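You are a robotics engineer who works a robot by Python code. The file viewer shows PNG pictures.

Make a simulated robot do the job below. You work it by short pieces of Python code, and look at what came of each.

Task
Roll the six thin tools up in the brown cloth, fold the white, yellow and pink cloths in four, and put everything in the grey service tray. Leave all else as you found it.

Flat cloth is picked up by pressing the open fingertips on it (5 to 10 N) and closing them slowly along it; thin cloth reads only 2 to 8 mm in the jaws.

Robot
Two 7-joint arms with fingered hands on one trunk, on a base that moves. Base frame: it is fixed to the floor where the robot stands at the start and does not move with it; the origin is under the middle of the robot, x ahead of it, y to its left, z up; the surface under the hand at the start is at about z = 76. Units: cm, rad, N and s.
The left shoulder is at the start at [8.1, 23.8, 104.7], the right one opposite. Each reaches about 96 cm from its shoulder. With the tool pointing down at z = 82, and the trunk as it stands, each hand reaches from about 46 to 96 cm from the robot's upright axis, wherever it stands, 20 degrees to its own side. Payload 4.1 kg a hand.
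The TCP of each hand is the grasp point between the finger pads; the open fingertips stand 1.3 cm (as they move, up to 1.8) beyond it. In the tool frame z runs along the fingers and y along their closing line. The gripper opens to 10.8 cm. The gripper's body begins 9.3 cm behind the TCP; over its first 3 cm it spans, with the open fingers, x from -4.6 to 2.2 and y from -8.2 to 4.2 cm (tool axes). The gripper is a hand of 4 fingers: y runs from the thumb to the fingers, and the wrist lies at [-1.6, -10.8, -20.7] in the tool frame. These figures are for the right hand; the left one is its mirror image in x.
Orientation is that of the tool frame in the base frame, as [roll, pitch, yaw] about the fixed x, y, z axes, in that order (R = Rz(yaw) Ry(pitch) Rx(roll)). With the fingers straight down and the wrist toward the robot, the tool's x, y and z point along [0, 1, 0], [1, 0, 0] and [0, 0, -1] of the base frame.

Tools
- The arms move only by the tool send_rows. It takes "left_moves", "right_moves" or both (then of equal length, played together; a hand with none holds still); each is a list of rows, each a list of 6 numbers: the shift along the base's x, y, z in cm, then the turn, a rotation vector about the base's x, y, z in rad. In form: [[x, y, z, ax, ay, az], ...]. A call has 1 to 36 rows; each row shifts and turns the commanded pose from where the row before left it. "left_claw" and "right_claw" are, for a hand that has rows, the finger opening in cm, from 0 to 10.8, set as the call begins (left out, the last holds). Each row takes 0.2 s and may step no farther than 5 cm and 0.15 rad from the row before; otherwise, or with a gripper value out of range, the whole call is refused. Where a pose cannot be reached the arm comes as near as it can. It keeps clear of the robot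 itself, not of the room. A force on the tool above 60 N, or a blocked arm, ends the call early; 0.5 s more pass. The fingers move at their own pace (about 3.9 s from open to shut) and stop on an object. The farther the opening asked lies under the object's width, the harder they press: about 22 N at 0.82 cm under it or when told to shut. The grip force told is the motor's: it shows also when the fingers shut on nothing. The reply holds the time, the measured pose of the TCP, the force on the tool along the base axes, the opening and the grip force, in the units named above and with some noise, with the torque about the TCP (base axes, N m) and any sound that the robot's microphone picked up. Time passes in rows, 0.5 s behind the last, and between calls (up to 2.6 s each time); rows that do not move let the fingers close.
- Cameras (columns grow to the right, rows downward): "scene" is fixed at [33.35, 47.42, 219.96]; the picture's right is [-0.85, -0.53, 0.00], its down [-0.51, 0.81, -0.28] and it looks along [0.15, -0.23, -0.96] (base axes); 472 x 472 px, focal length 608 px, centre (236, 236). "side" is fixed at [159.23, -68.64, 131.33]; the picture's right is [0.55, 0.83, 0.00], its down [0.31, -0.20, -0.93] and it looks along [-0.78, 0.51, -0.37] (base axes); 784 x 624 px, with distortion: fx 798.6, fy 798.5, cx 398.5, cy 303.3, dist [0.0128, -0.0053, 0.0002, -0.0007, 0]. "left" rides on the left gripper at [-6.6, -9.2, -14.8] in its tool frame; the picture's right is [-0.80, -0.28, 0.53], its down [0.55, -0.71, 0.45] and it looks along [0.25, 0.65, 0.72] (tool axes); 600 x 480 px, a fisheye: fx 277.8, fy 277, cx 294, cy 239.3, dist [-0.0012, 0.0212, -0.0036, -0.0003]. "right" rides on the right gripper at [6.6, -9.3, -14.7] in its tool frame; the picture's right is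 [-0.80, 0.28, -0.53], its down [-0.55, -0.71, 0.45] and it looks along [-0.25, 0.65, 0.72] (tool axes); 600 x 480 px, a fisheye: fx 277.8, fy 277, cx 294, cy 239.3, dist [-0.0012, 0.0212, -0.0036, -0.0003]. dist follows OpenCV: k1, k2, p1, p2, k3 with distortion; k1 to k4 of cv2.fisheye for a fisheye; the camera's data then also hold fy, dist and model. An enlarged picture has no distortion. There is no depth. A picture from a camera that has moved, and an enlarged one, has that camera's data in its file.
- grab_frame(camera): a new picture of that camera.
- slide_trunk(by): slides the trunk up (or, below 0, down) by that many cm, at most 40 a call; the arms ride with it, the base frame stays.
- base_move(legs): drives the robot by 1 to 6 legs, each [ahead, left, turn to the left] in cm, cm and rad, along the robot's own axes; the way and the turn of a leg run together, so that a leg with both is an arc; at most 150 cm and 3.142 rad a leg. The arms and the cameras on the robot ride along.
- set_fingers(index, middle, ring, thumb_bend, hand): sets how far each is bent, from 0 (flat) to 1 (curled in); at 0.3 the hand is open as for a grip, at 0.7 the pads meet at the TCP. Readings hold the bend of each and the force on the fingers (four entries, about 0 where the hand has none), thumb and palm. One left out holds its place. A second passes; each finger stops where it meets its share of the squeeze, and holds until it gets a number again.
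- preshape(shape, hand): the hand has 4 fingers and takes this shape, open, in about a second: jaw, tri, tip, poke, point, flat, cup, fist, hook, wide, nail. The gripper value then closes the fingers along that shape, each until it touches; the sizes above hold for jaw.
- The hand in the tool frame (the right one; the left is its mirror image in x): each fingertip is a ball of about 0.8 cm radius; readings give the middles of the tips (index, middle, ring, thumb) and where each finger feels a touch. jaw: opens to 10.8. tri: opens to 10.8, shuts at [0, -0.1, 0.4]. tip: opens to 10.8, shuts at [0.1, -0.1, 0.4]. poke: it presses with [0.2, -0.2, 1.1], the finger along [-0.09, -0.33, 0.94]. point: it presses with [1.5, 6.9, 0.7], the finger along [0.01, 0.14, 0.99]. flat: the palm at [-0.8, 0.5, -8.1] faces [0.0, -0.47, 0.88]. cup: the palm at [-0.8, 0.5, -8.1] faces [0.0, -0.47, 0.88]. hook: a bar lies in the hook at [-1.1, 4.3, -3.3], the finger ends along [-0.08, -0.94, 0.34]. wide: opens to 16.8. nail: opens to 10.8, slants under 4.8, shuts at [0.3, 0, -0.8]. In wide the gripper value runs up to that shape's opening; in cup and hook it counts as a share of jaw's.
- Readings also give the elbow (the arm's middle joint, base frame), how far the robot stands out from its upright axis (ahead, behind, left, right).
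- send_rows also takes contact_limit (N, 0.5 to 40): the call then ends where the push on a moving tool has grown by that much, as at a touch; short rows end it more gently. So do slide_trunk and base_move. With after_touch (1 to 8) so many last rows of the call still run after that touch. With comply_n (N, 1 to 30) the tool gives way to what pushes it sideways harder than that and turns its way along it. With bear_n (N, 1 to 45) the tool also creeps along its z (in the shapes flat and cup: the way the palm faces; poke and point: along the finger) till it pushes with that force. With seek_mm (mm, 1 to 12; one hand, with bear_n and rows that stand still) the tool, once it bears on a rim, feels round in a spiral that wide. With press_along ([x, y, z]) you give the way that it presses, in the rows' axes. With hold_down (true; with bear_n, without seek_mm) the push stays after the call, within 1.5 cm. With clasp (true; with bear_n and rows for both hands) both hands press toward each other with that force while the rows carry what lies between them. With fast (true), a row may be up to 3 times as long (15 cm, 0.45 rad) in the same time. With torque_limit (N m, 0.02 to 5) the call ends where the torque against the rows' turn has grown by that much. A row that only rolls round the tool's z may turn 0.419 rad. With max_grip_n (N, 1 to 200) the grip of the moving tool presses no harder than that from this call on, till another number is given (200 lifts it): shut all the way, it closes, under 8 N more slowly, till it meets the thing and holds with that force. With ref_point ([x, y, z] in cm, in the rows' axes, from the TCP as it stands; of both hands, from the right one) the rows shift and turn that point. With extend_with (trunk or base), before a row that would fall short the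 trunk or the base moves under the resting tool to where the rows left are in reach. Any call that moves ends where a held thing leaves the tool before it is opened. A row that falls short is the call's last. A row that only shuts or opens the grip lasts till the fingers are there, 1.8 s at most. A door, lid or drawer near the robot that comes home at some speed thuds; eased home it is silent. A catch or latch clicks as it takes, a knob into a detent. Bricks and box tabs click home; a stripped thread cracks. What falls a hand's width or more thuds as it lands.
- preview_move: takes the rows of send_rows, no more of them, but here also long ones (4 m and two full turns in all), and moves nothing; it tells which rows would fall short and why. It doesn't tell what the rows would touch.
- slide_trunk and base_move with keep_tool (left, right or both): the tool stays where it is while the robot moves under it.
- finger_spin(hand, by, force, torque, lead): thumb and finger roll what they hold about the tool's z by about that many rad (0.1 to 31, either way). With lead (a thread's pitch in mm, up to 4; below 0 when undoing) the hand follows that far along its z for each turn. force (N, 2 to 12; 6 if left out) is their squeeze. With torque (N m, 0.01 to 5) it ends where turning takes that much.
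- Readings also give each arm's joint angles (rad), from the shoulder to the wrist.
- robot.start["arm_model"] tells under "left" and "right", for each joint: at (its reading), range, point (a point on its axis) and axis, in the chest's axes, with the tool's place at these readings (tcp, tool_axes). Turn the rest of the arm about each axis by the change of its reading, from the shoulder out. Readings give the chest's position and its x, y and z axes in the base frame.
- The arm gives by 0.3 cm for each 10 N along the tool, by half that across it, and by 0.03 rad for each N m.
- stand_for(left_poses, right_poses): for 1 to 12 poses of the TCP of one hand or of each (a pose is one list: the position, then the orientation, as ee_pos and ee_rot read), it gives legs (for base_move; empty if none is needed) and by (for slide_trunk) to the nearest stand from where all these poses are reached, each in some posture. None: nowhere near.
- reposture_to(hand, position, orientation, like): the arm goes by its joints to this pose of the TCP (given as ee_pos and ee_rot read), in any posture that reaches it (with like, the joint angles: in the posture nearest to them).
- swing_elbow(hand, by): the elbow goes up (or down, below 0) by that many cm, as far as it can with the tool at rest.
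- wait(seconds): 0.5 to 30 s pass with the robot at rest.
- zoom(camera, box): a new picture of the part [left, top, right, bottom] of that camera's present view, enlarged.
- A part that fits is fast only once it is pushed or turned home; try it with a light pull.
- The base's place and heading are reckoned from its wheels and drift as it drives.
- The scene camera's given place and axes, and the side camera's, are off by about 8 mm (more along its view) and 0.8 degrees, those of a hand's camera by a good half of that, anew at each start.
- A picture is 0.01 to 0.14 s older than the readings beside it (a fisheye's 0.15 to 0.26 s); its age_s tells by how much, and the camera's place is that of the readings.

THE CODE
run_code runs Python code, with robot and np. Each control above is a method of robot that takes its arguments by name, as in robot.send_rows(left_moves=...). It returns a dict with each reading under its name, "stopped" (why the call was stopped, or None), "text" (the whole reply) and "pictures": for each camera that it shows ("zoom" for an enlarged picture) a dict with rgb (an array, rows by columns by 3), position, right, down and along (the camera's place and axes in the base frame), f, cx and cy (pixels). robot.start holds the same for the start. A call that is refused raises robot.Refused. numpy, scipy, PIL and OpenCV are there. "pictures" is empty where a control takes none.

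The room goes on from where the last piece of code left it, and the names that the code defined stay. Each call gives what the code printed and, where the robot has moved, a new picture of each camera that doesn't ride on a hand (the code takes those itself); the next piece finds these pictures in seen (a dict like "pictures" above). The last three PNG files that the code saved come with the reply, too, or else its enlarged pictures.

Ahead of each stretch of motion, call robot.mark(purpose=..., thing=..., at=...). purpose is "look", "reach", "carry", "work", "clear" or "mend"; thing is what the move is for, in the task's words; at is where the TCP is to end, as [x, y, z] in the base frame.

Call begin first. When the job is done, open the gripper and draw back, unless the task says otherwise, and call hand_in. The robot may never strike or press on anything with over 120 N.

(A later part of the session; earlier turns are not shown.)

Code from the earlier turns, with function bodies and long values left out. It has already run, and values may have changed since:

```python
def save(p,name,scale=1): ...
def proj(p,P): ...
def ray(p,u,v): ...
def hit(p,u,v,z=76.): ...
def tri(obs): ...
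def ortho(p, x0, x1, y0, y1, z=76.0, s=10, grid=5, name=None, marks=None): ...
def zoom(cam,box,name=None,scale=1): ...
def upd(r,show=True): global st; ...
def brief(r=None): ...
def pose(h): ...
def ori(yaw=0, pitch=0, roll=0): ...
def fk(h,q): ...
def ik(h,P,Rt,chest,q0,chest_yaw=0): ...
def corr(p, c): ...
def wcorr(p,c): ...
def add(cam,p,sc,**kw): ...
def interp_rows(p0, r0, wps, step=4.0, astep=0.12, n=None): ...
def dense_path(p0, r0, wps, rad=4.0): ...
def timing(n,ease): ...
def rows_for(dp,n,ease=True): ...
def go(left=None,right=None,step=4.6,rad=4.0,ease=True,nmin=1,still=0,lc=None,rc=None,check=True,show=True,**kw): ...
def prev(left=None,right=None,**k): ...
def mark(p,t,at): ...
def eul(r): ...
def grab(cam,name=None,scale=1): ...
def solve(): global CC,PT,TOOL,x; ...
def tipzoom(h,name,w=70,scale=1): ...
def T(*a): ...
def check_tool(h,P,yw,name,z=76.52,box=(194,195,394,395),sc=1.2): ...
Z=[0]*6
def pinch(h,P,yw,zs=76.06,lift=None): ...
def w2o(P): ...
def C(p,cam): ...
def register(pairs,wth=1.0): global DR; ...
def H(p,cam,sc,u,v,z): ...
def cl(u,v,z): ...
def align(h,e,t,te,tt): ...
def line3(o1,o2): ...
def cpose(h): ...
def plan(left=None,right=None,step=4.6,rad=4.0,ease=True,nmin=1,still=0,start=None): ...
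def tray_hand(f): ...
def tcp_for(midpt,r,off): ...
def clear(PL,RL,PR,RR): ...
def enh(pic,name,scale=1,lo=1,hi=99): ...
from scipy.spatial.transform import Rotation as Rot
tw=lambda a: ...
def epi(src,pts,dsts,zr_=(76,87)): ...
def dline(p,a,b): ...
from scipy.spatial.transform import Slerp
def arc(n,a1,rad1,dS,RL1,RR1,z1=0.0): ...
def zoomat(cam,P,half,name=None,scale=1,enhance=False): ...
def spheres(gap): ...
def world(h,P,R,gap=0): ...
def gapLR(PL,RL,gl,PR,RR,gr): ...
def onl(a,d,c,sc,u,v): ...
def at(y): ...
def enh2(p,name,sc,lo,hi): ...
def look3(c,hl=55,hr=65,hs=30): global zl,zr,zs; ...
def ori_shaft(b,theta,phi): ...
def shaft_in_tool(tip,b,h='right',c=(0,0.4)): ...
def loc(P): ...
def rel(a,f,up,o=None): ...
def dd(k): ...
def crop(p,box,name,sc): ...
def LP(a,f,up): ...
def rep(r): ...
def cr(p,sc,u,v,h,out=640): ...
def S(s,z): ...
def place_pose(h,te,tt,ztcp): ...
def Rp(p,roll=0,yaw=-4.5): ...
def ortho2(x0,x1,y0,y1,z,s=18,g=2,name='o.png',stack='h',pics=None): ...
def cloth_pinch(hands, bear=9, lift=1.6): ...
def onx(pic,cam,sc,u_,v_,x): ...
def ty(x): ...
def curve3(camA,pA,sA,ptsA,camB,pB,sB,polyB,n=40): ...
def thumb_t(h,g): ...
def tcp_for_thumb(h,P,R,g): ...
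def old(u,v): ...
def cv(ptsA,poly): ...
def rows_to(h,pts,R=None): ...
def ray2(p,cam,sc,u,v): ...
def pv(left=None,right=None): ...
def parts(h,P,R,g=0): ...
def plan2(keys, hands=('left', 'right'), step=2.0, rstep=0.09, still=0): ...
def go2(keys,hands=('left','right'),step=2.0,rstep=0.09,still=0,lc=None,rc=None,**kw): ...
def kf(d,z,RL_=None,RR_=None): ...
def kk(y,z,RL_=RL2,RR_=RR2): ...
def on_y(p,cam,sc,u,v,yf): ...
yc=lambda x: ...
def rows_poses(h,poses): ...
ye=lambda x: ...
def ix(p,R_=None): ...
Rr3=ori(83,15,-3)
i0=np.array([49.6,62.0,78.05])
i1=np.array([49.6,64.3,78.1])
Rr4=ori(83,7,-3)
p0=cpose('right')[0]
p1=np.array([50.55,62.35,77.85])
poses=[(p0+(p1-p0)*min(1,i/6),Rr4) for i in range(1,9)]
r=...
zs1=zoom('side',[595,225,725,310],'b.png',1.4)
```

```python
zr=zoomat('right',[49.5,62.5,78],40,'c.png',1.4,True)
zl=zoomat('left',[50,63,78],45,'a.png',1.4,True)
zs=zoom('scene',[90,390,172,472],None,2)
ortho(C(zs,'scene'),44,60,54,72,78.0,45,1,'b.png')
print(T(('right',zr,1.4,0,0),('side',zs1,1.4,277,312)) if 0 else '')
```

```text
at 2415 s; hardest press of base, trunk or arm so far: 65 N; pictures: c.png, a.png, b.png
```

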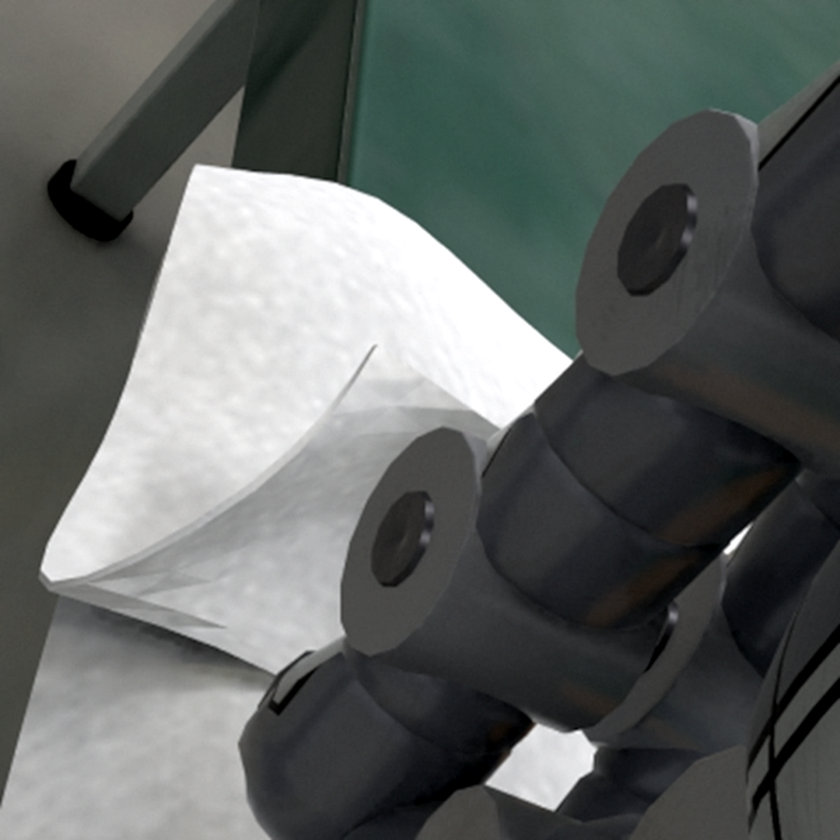

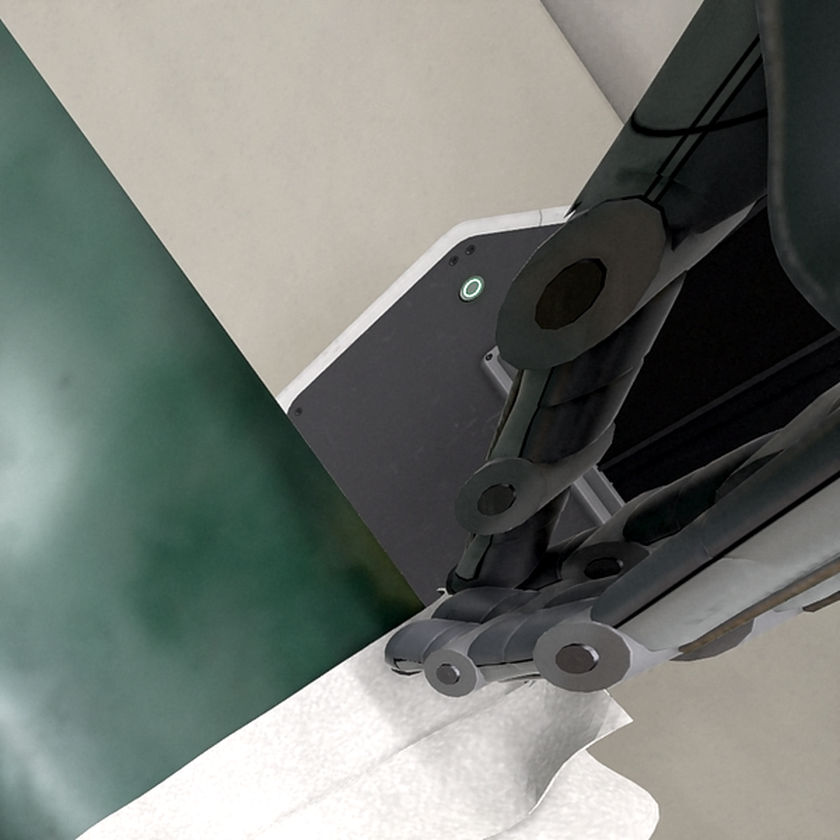

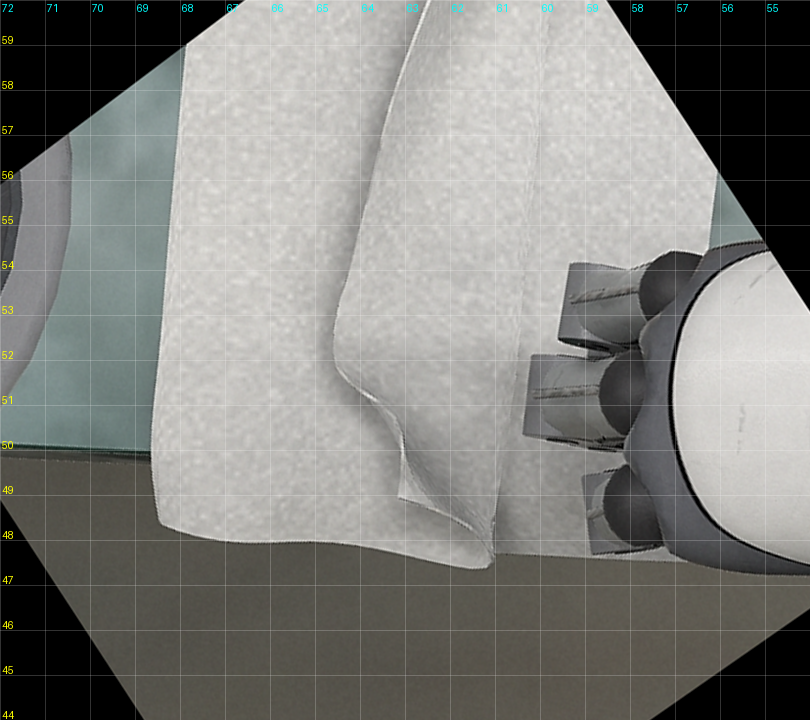

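```python
print('tip',T(('right',zr,1.4,376,346),('left',zl,1.4,632,720)))
for (u,v) in [(600,738),(575,755),(550,785),(530,815)]:
    print(on_y(zl,'left',1.4,u,v,lambda x:np.interp(x,[49,50,50.7,51.3,52,54],[63.1,63.1,63.2,63.9,64.55,64.3])))
for (u,v) in [(330,410),(250,490),(150,550),(45,578)]:
    print(on_y(zr,'right',1.4,u,v,lambda x:np.interp(x,[47.4,48,48.4,48.9],[61.2,61.35,61.9,63.1])))
```

```text
tip (array([48.92, 63.25, 78.05]), array([0.1, 0.1]))
[49.91 63.1  78.4 ]
[50.57 63.19 78.35]
[51.27 63.83 78.  ]
[52.01 64.54 77.75]
[49.02 63.08 77.3 ]
[49.01 63.09 76.2 ]
[47.99 61.34 76.35]
[47.29 60.8  76.  ]
at 2415 s; hardest press of base, trunk or arm so far: 65 N; pictures: none, as the robot has not moved
```

```python
Rr5=ori(83,20,-8)
def ixg(p,R_,g): return (np.array(p,float)-R_.apply([0.95,0.75+3.55*g/7,0.38]),R_)
r=go2([(([49.4,58.5,81.5],ori(83,-10,-4)),),(ixg([49.0,65.2,80.6],ori(83,14,-8),4.5),),(ixg([49.0,65.7,77.9],Rr5,4.5),)],hands=('right',),step=2.0,rstep=0.1,rc=4.5)
r=go2([(ixg([49.0,64.9,77.3],Rr5,4.5),),(ixg([49.1,63.2,77.3],Rr5,4.5),)],hands=('right',),step=0.7)
print([np.round(pose('right')[0]+pose('right')[1].apply(t),1) for t in r['right_fingertips']])
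zs1=zoom('side',[600,235,670,285],'b.png',1.4)
zr=zoomat('right',[50,62,78],65,'c.png',1.4,True)
zl=zoomat('left',[52,63,78],45,'a.png',1.4,True)
```

```text
t=2417.8 stopped=None
 L p=[70.23, 56.33, 78.23] r=[-2.354, -0.037, -0.114] F=[3.7, -0.3, 1.5] gap=0.0 g=22.6 elb=[49.8, 70.9, 116.6]
 R p=[49.59, 62.98, 79.45] r=[-2.789, 0.134, 3.067] F=[0.4, -0.3, -0.5] gap=4.56 g=0.1 elb=[50.0, 33.6, 124.3]
t=2419.3 stopped=None
 L p=[70.23, 56.36, 78.23] r=[-2.354, -0.037, -0.112] F=[3.8, -0.2, 1.6] gap=0.0 g=22.1 elb=[49.8, 70.9, 116.6]
 R p=[49.63, 60.44, 78.83] r=[-2.786, 0.126, 3.068] F=[-0.3, -0.5, -0.5] gap=4.56 g=0.1 elb=[49.7, 31.6, 124.3]
[array([49.1, 63.1, 77.2]), array([51. , 63. , 77.6]), array([52.6, 63.1, 78. ]), array([49.6, 57.3, 79.7])]
at 2419 s; hardest press of base, trunk or arm so far: 65 N; pictures: scene, side, b.png, c.png, a.png
```

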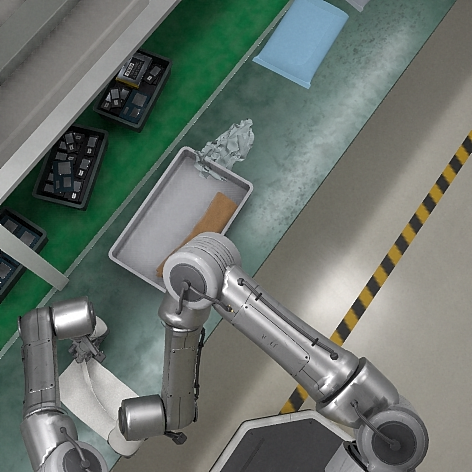

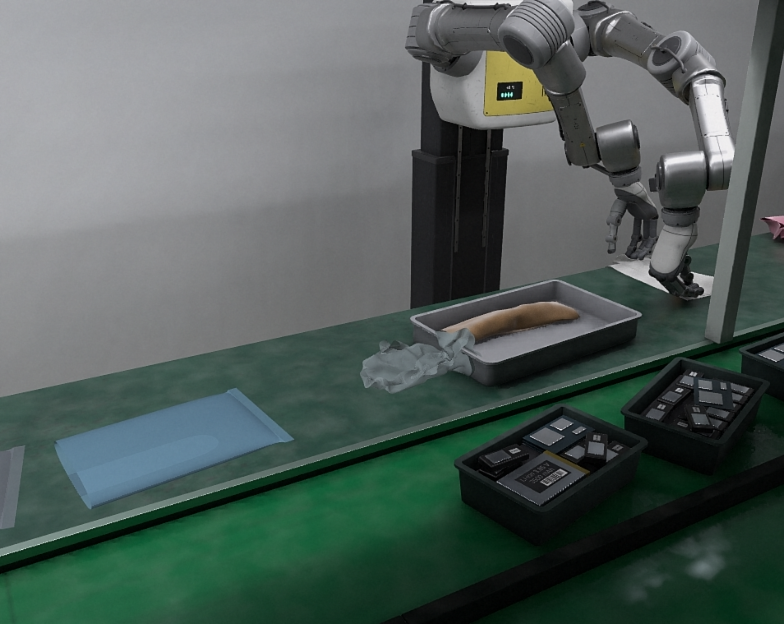

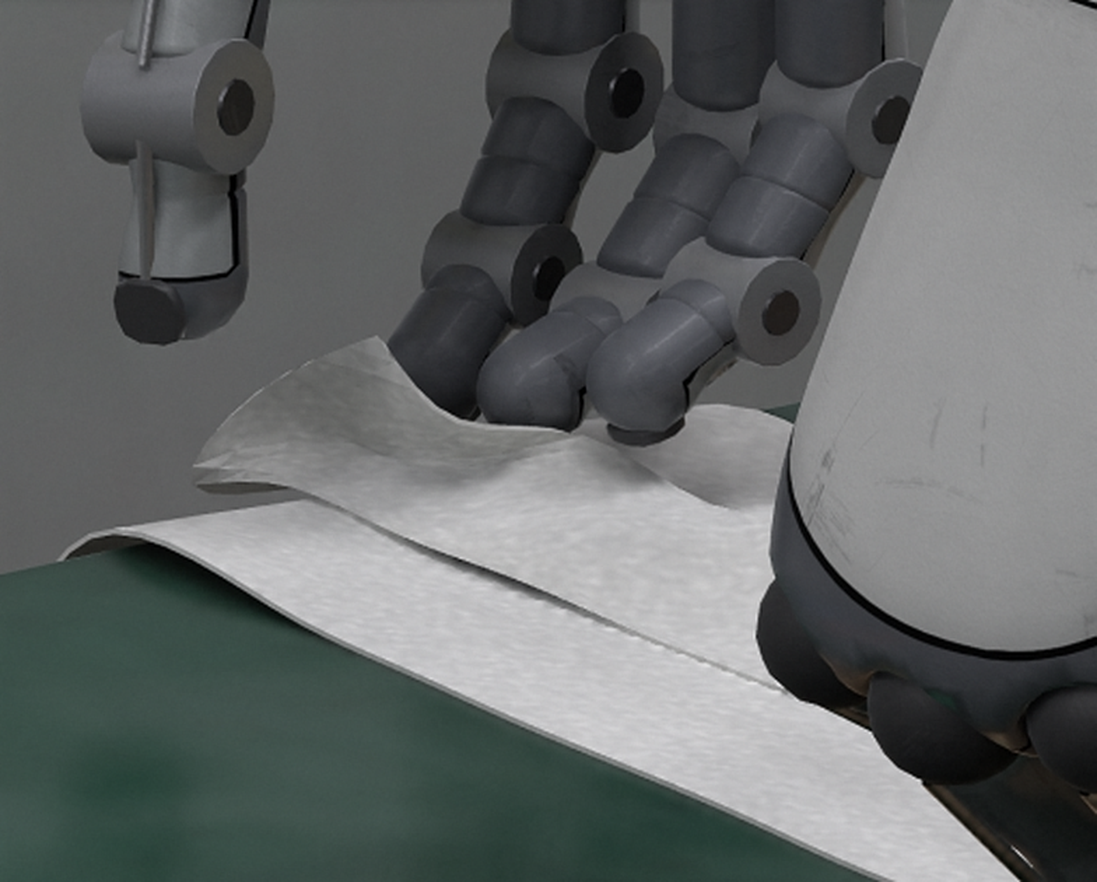

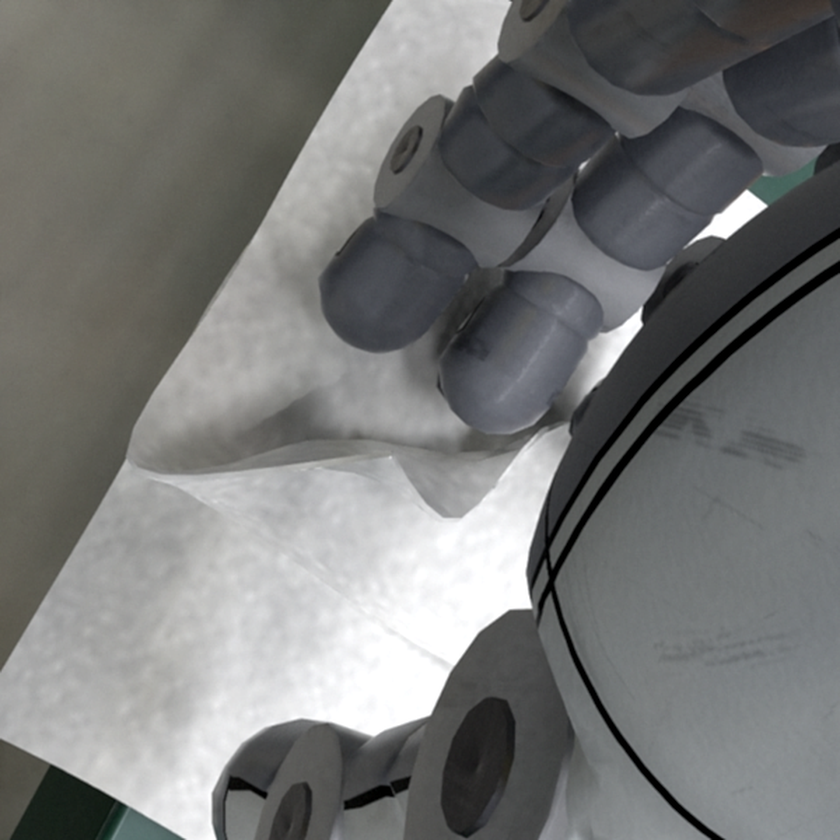

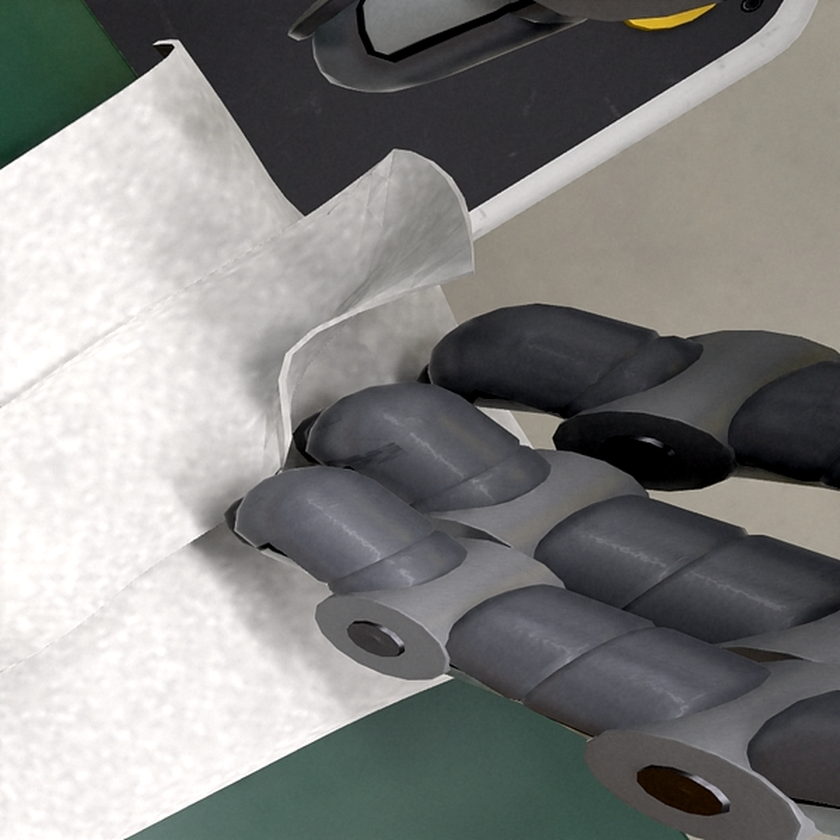

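```python
i0=np.array([49.1,63.2,77.3]); i1=np.array([49.1,62.3,77.45]); poses=[]
Rr6=ori(83,8,-4); sl=Slerp([0,1],Rot.concatenate([Rr5,Rr6]))
for i in range(1,11):
    g=max(0,4.5-0.554*i); k=min(1,max(0,(i-3)/6)); Rk=sl(min(1,i/4))
    poses.append(ixg(i0+(i1-i0)*k,Rk,g))
r=upd(robot.send_rows(right_moves=rows_poses('right',poses)+[Z],right_claw=0),True)
print(r['right_fingertips'])
r=go2([(([49.9,60.4,79.6],ori(83,-2,-4)),)],hands=('right',),step=0.8)
zs1=zoom('side',[600,235,670,285],'b.png',1.4)
zr=zoomat('right',[50,61,78],70,'c.png',1.4,True)
zl=zoomat('left',[52,62,78],45,'a.png',1.4,True)
```

```text
t=2422.0 stopped=None
 L p=[70.23, 56.33, 78.22] r=[-2.354, -0.037, -0.114] F=[3.2, -0.7, 0.8] gap=0.0 g=22.4 elb=[49.8, 70.9, 116.6]
 R p=[49.93, 61.55, 78.01] r=[-2.998, 0.074, 3.034] F=[0.3, -2.6, 0.2] gap=0.0 g=22.1 elb=[48.5, 25.5, 119.3]
[[1.09, 0.25, 0.34], [-0.94, -0.12, 0.36], [-2.62, 0.1, -0.04], [0.21, -0.23, 0.24]]
t=2423.1 stopped=None
 L p=[70.23, 56.3, 78.23] r=[-2.354, -0.037, -0.112] F=[3.9, -1.0, 2.1] gap=0.0 g=22.5 elb=[49.8, 71.0, 116.6]
 R p=[49.91, 60.33, 79.54] r=[3.101, 0.065, 3.015] F=[0.7, -1.0, -2.0] gap=0.0 g=22.0 elb=[45.5, 19.0, 116.1]
at 2424 s; hardest press of base, trunk or arm so far: 65 N; pictures: scene, side, b.png, c.png, a.png
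```

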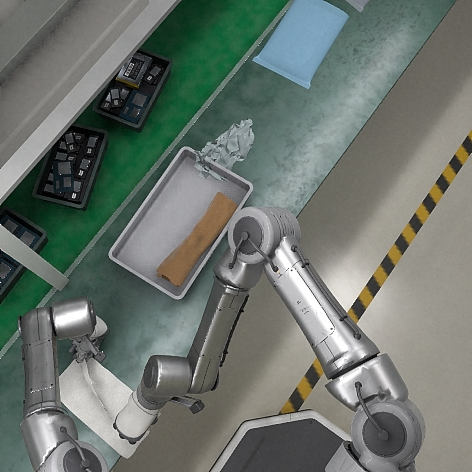

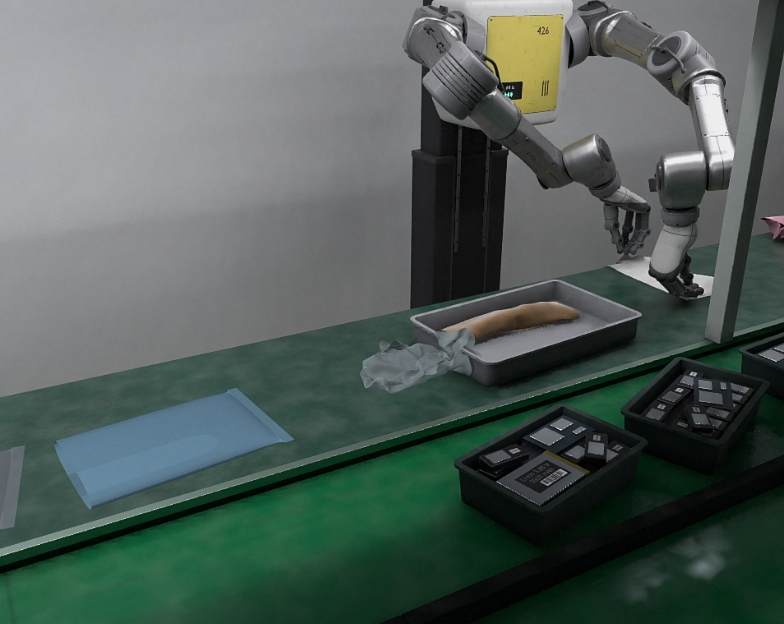

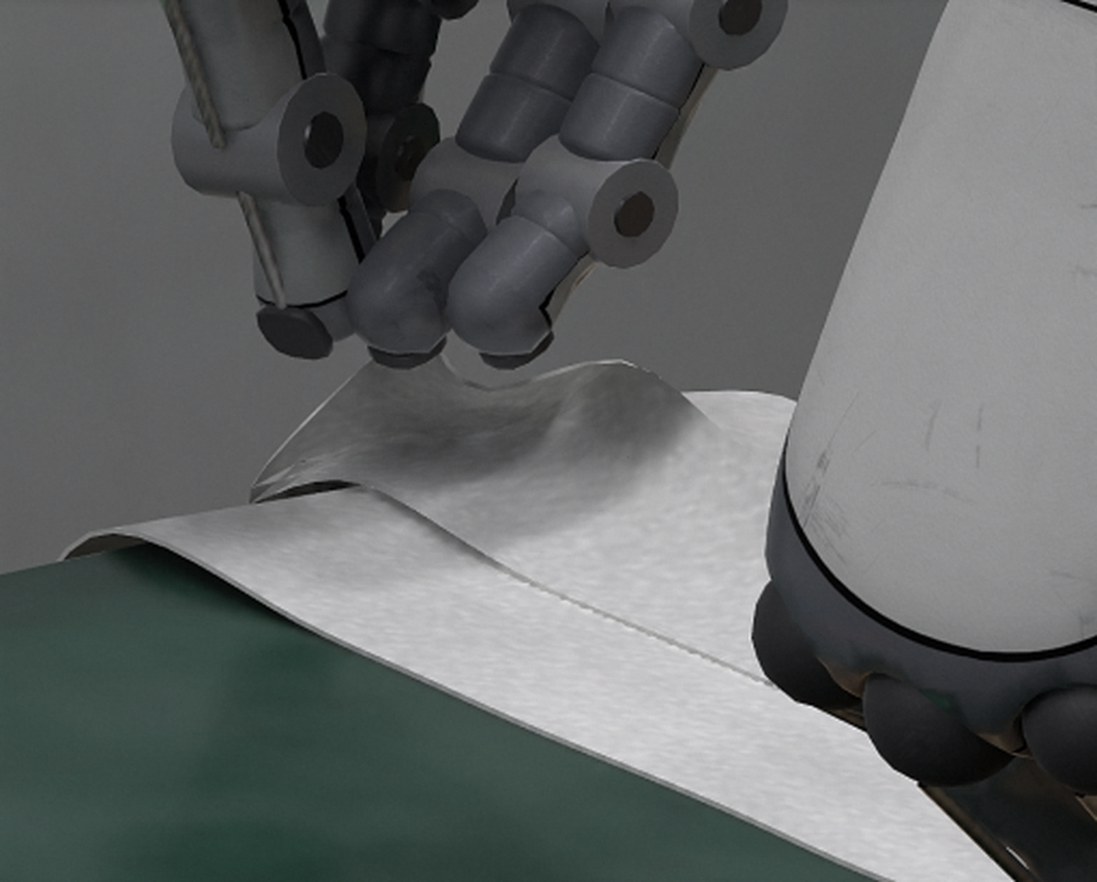

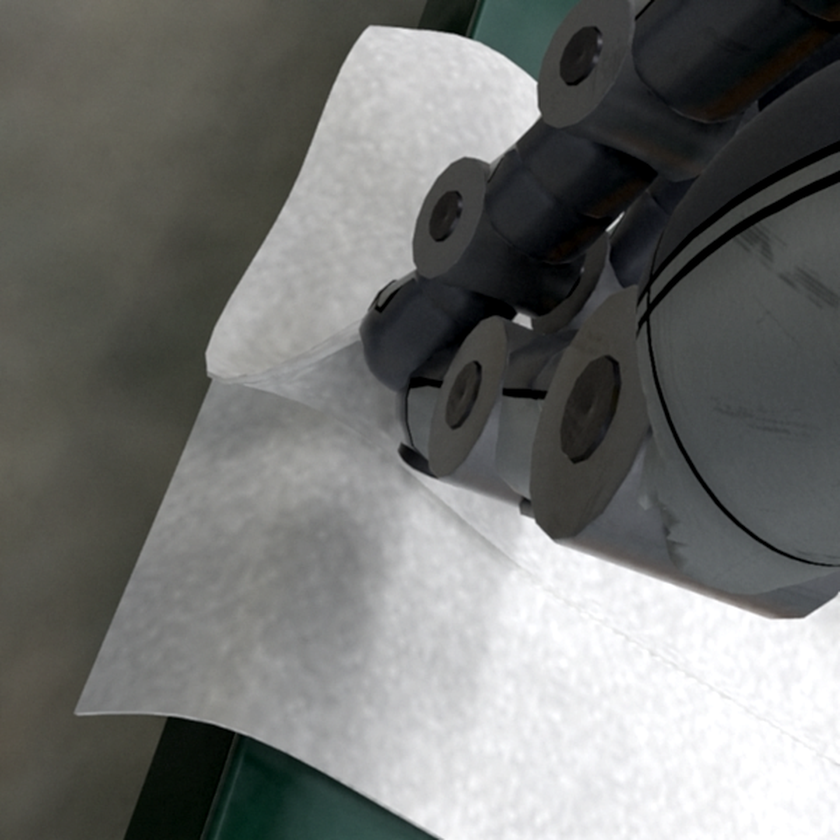

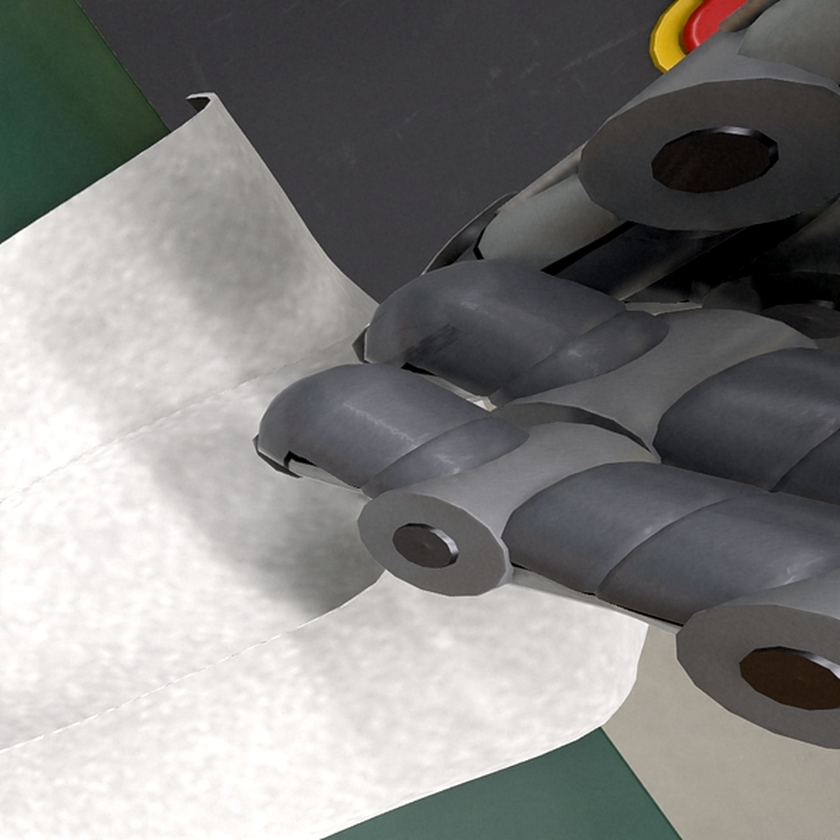

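```python
mark('mend','white cloth',[71,64,112])
r=go2([(([70.5,58,86],ori(-92,25,10)),([48.5,56,85],ori(83,-5,-10))),
       (([71,62,100],ori(-90,5,28)),([48,53,91],ori(83,-5,-30))),
       (([72,64,112],ori(-90,0,40)),([51,55,95],ori(83,-3,-50)))],step=3.5,rstep=0.12,rc=5,still=3)
zs1=zoomat('side',[68,63,96],110,'b.png',1.2)
zr=grab('right','c.png',1.6)
zl=grab('left','a.png',1.6)
```

```text
t=2428.2 stopped=None
 L p=[71.99, 64.07, 111.96] r=[3.139, -0.695, 0.003] F=[2.5, 2.6, 0.2] gap=0.0 g=22.0 elb=[42.7, 101.9, 138.8]
 R p=[50.98, 55.1, 95.05] r=[3.06, 0.873, 2.955] F=[-0.6, -1.0, -3.1] gap=5.02 g=0.0 elb=[44.9, 17.6, 124.6]
at 2429 s; hardest press of base, trunk or arm so far: 65 N; pictures: scene, side, b.png, c.png, a.png
```

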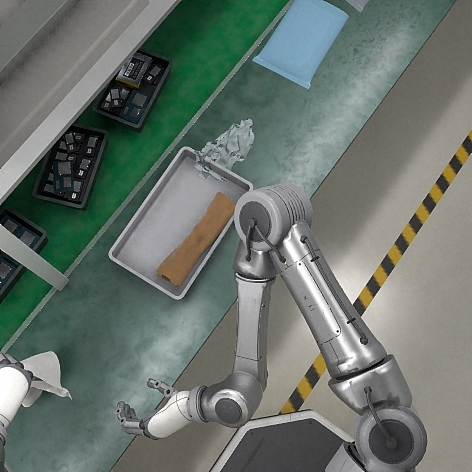

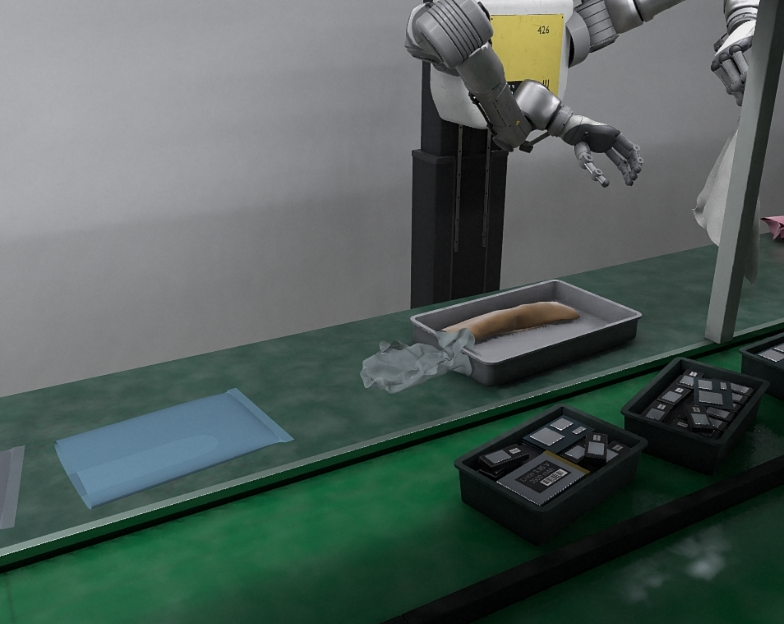

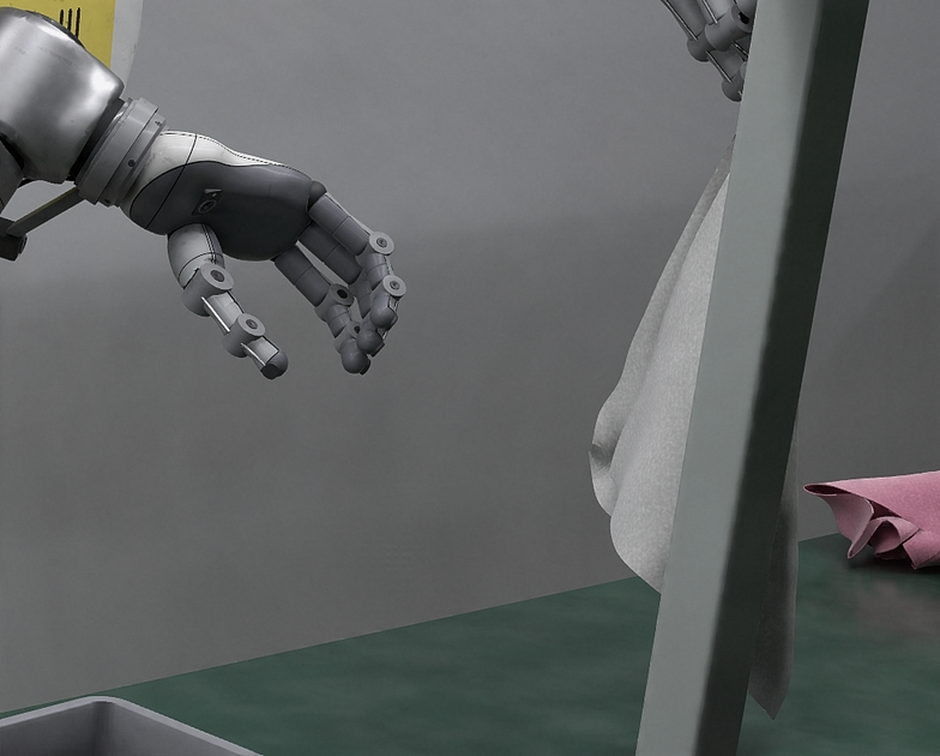

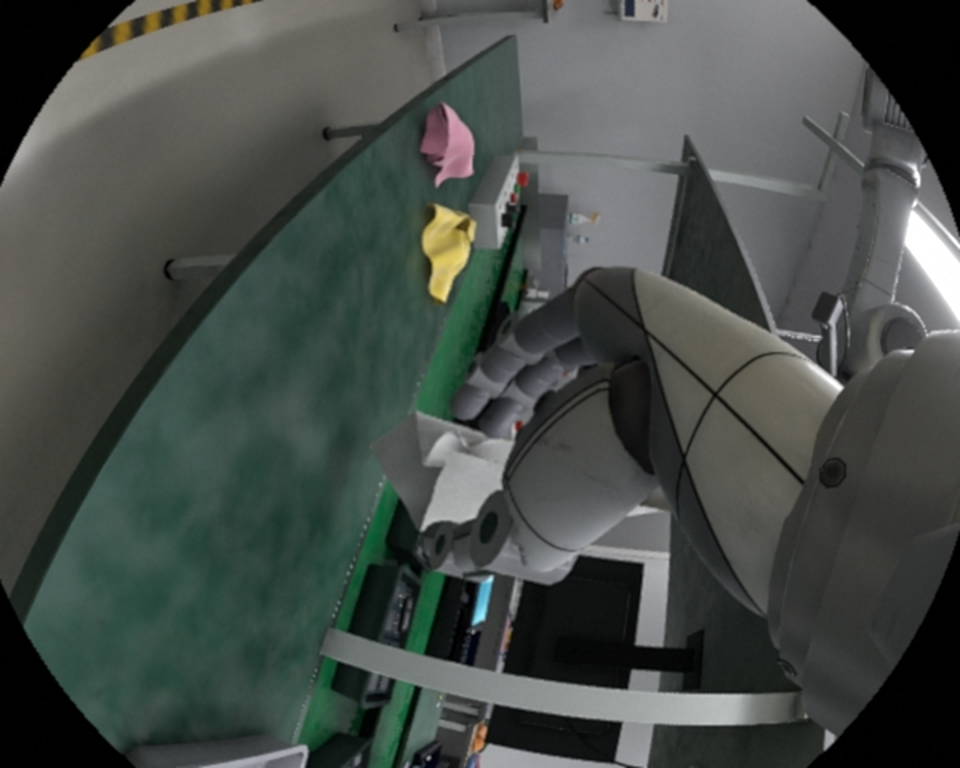

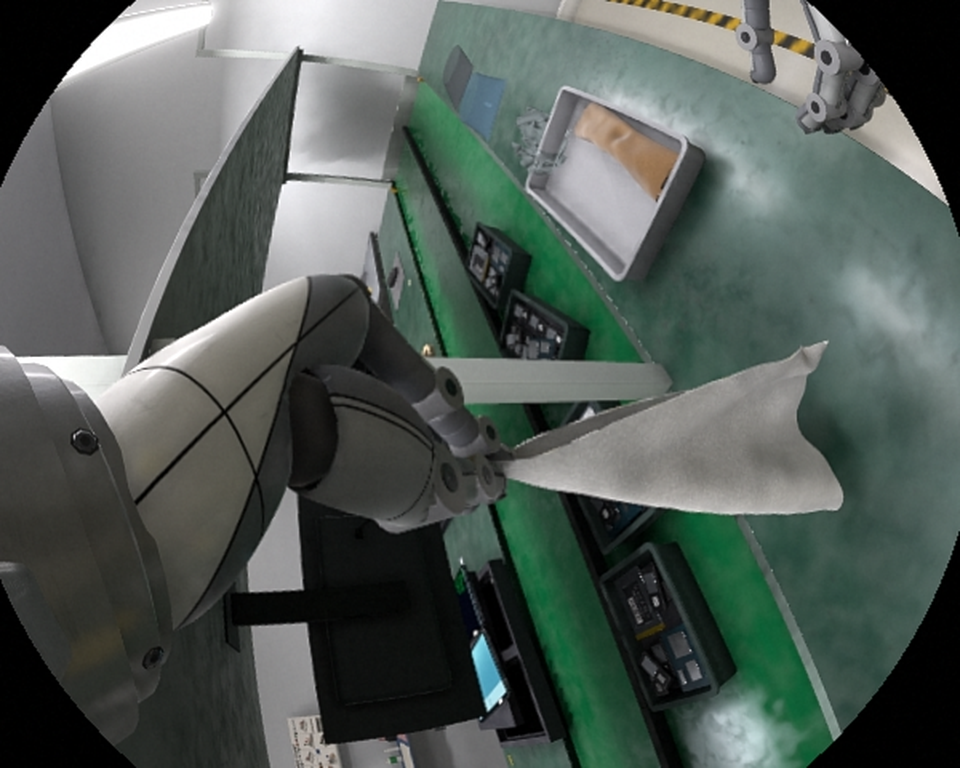

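```python
zl=zoom('left',[430,175,560,305],'a.png',1.4)
zr=zoom('right',[235,245,325,335],'b.png',1.4)
zs=zoom('scene',[10,340,90,420],'c.png',1.6)
```

```text
at 2431 s; hardest press of base, trunk or arm so far: 65 N; pictures: a.png, b.png, c.png
```

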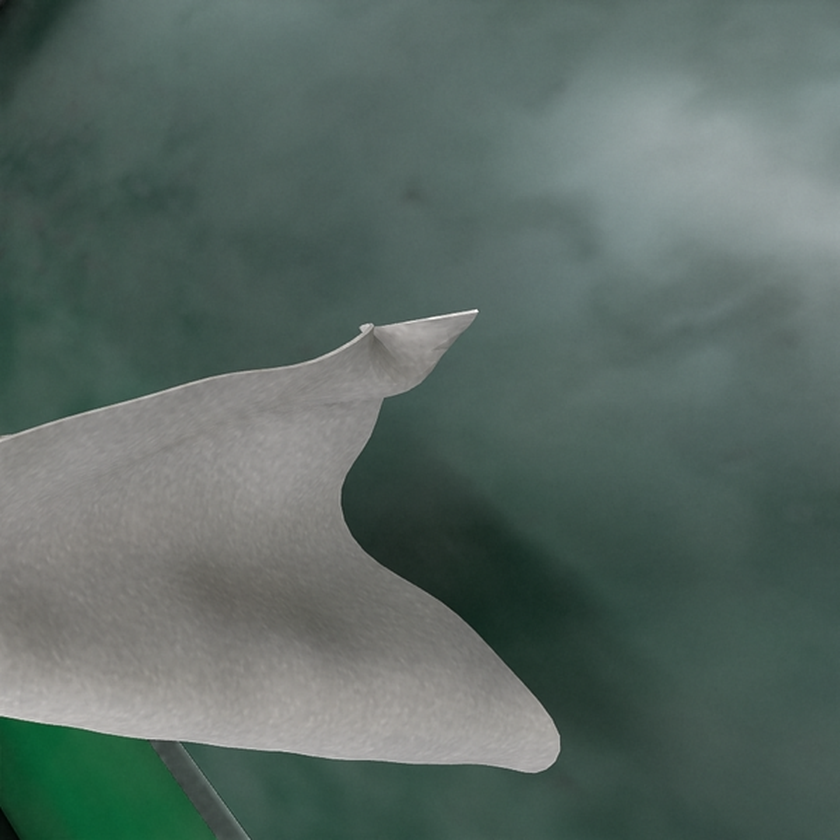

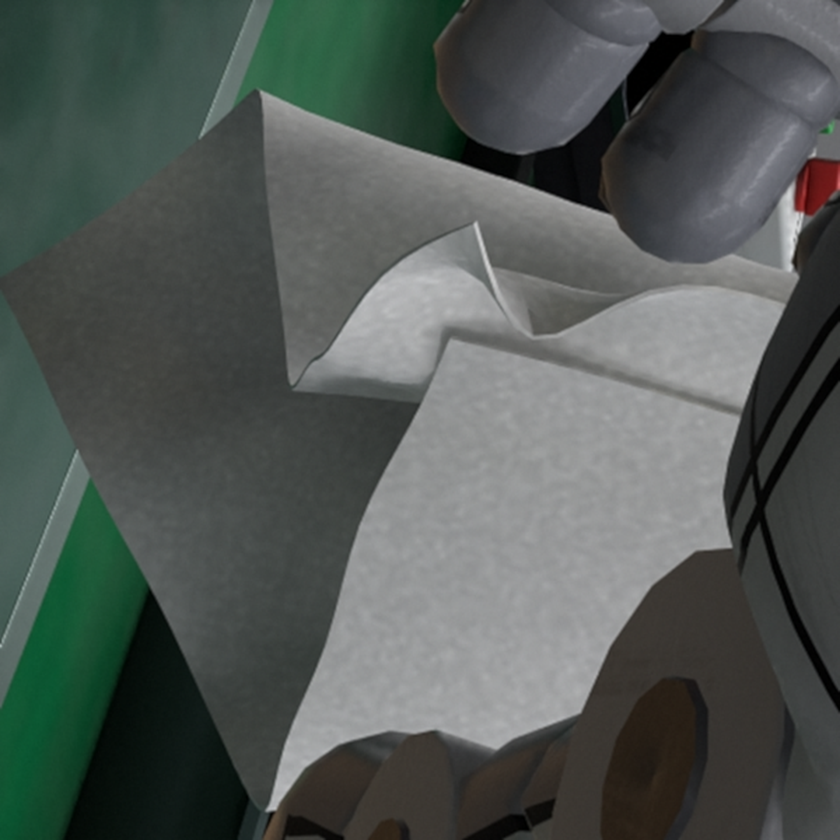

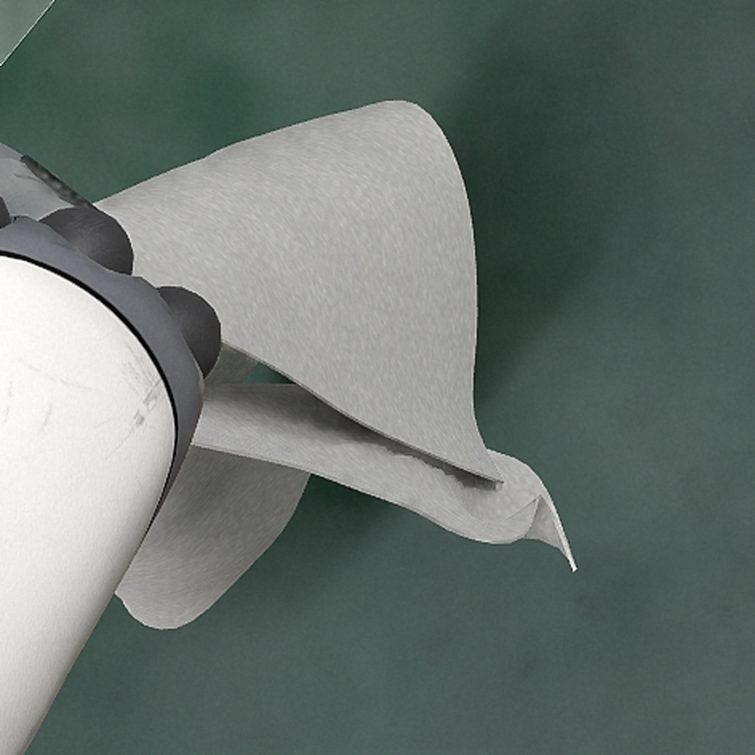

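```python
print('B',T(('left',zl,1.4,477,311),('right',zr,1.4,476,222)),T(('scene',zs,1.6,575,570),('right',zr,1.4,476,222)))
print('Bkink',T(('left',zl,1.4,374,326),('right',zr,1.4,532,337)))
print('A',T(('scene',zs,1.6,502,483),('right',zr,1.4,449,339)),T(('left',zl,1.4,362,328),('right',zr,1.4,449,339)))
print('Blow',T(('left',zl,1.4,385,398),('right',zr,1.4,291,387)))
print('Bedge');c=curve3('left',zl,1.4,[(320,358),(220,376),(100,408)],'right',zr,1.4,[(532,337),(600,310),(680,287),(780,298)],12)
print('Aedge');c=curve3('scene',zs,1.6,[(450,465),(390,435),(300,385)],'right',zr,1.4,[(449,339),(740,412)],30)
print('Alow');c=curve3('scene',zs,1.6,[(478,430),(476,300),(455,150),(400,100)],'right',zr,1.4,[(449,339),(420,400),(365,515),(325,650),(270,810)],12)
print('fold+y',T(('left',zl,1.4,555,760),('right',zr,1.4,260,92)))
```

```text
B (array([63.51, 63.73, 90.61]), array([0.09, 0.09])) (array([63.4 , 63.7 , 90.67]), array([0.1, 0.1]))
Bkink (array([64.78, 62.79, 91.46]), array([0.15, 0.15]))
A (array([66.03, 63.17, 89.99]), array([0.13, 0.13])) (array([65.11, 62.47, 90.33]), array([0.11, 0.11]))
Blow (array([67.2 , 62.69, 87.28]), array([0.28, 0.28]))
Bedge
(320, 358) (array([65. , 63.9, 94.6]), 0.0, (761, 296))
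(220, 376) (array([65.9, 63.6, 95.2]), 0.76, (780, 298))
(100, 408) (array([67.4, 63.5, 95.7]), 1.84, (780, 298))
Aedge
(450, 465) (array([67.2, 63.6, 89.6]), 0.01, (449, 339))
(390, 435) (array([67.6, 63.3, 93.9]), 0.0, (719, 406))
(300, 385) (array([69.7, 63.9, 94. ]), 0.37, (740, 412))
Alow
(478, 430) (array([67.2, 62.7, 89.5]), 0.0, (425, 388))
(476, 300) (array([69.3, 60.6, 88.5]), 0.02, (350, 564))
(455, 150) (array([72. , 58.4, 87.6]), 0.02, (290, 751))
(400, 100) (array([73.9, 58.2, 87. ]), 0.01, (275, 795))
fold+y (array([72.77, 71.09, 82.93]), array([0.09, 0.09]))
at 2431 s; hardest press of base, trunk or arm so far: 65 N; pictures: none, as the robot has not moved
```

```python
RB=ori(83,0,-62)
r=go2([(([73,63,112],ori(-85,-5,68)),([55.5,61,95.5],RB))],step=3,rstep=0.13,still=3)
zl=zoomat('left',[66,63,91],65,'a.png',1.4)
zr=zoomat('right',[66,63,90],60,'b.png',1.4)
zs=zoom('scene',[10,335,100,425],'c.png',1.6)
```

```text
t=2432.9 stopped=None
 L p=[72.98, 63.03, 112.03] r=[2.909, -1.183, 0.305] F=[4.9, 4.3, 0.7] gap=0.0 g=21.6 elb=[45.2, 105.4, 121.9]
 R p=[55.5, 61.03, 95.46] r=[3.138, 1.082, 3.018] F=[0.0, 0.0, -4.5] gap=5.02 g=0.0 elb=[48.6, 25.8, 123.5]
at 2434 s; hardest press of base, trunk or arm so far: 65 N; pictures: scene, side, a.png, b.png, c.png
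```

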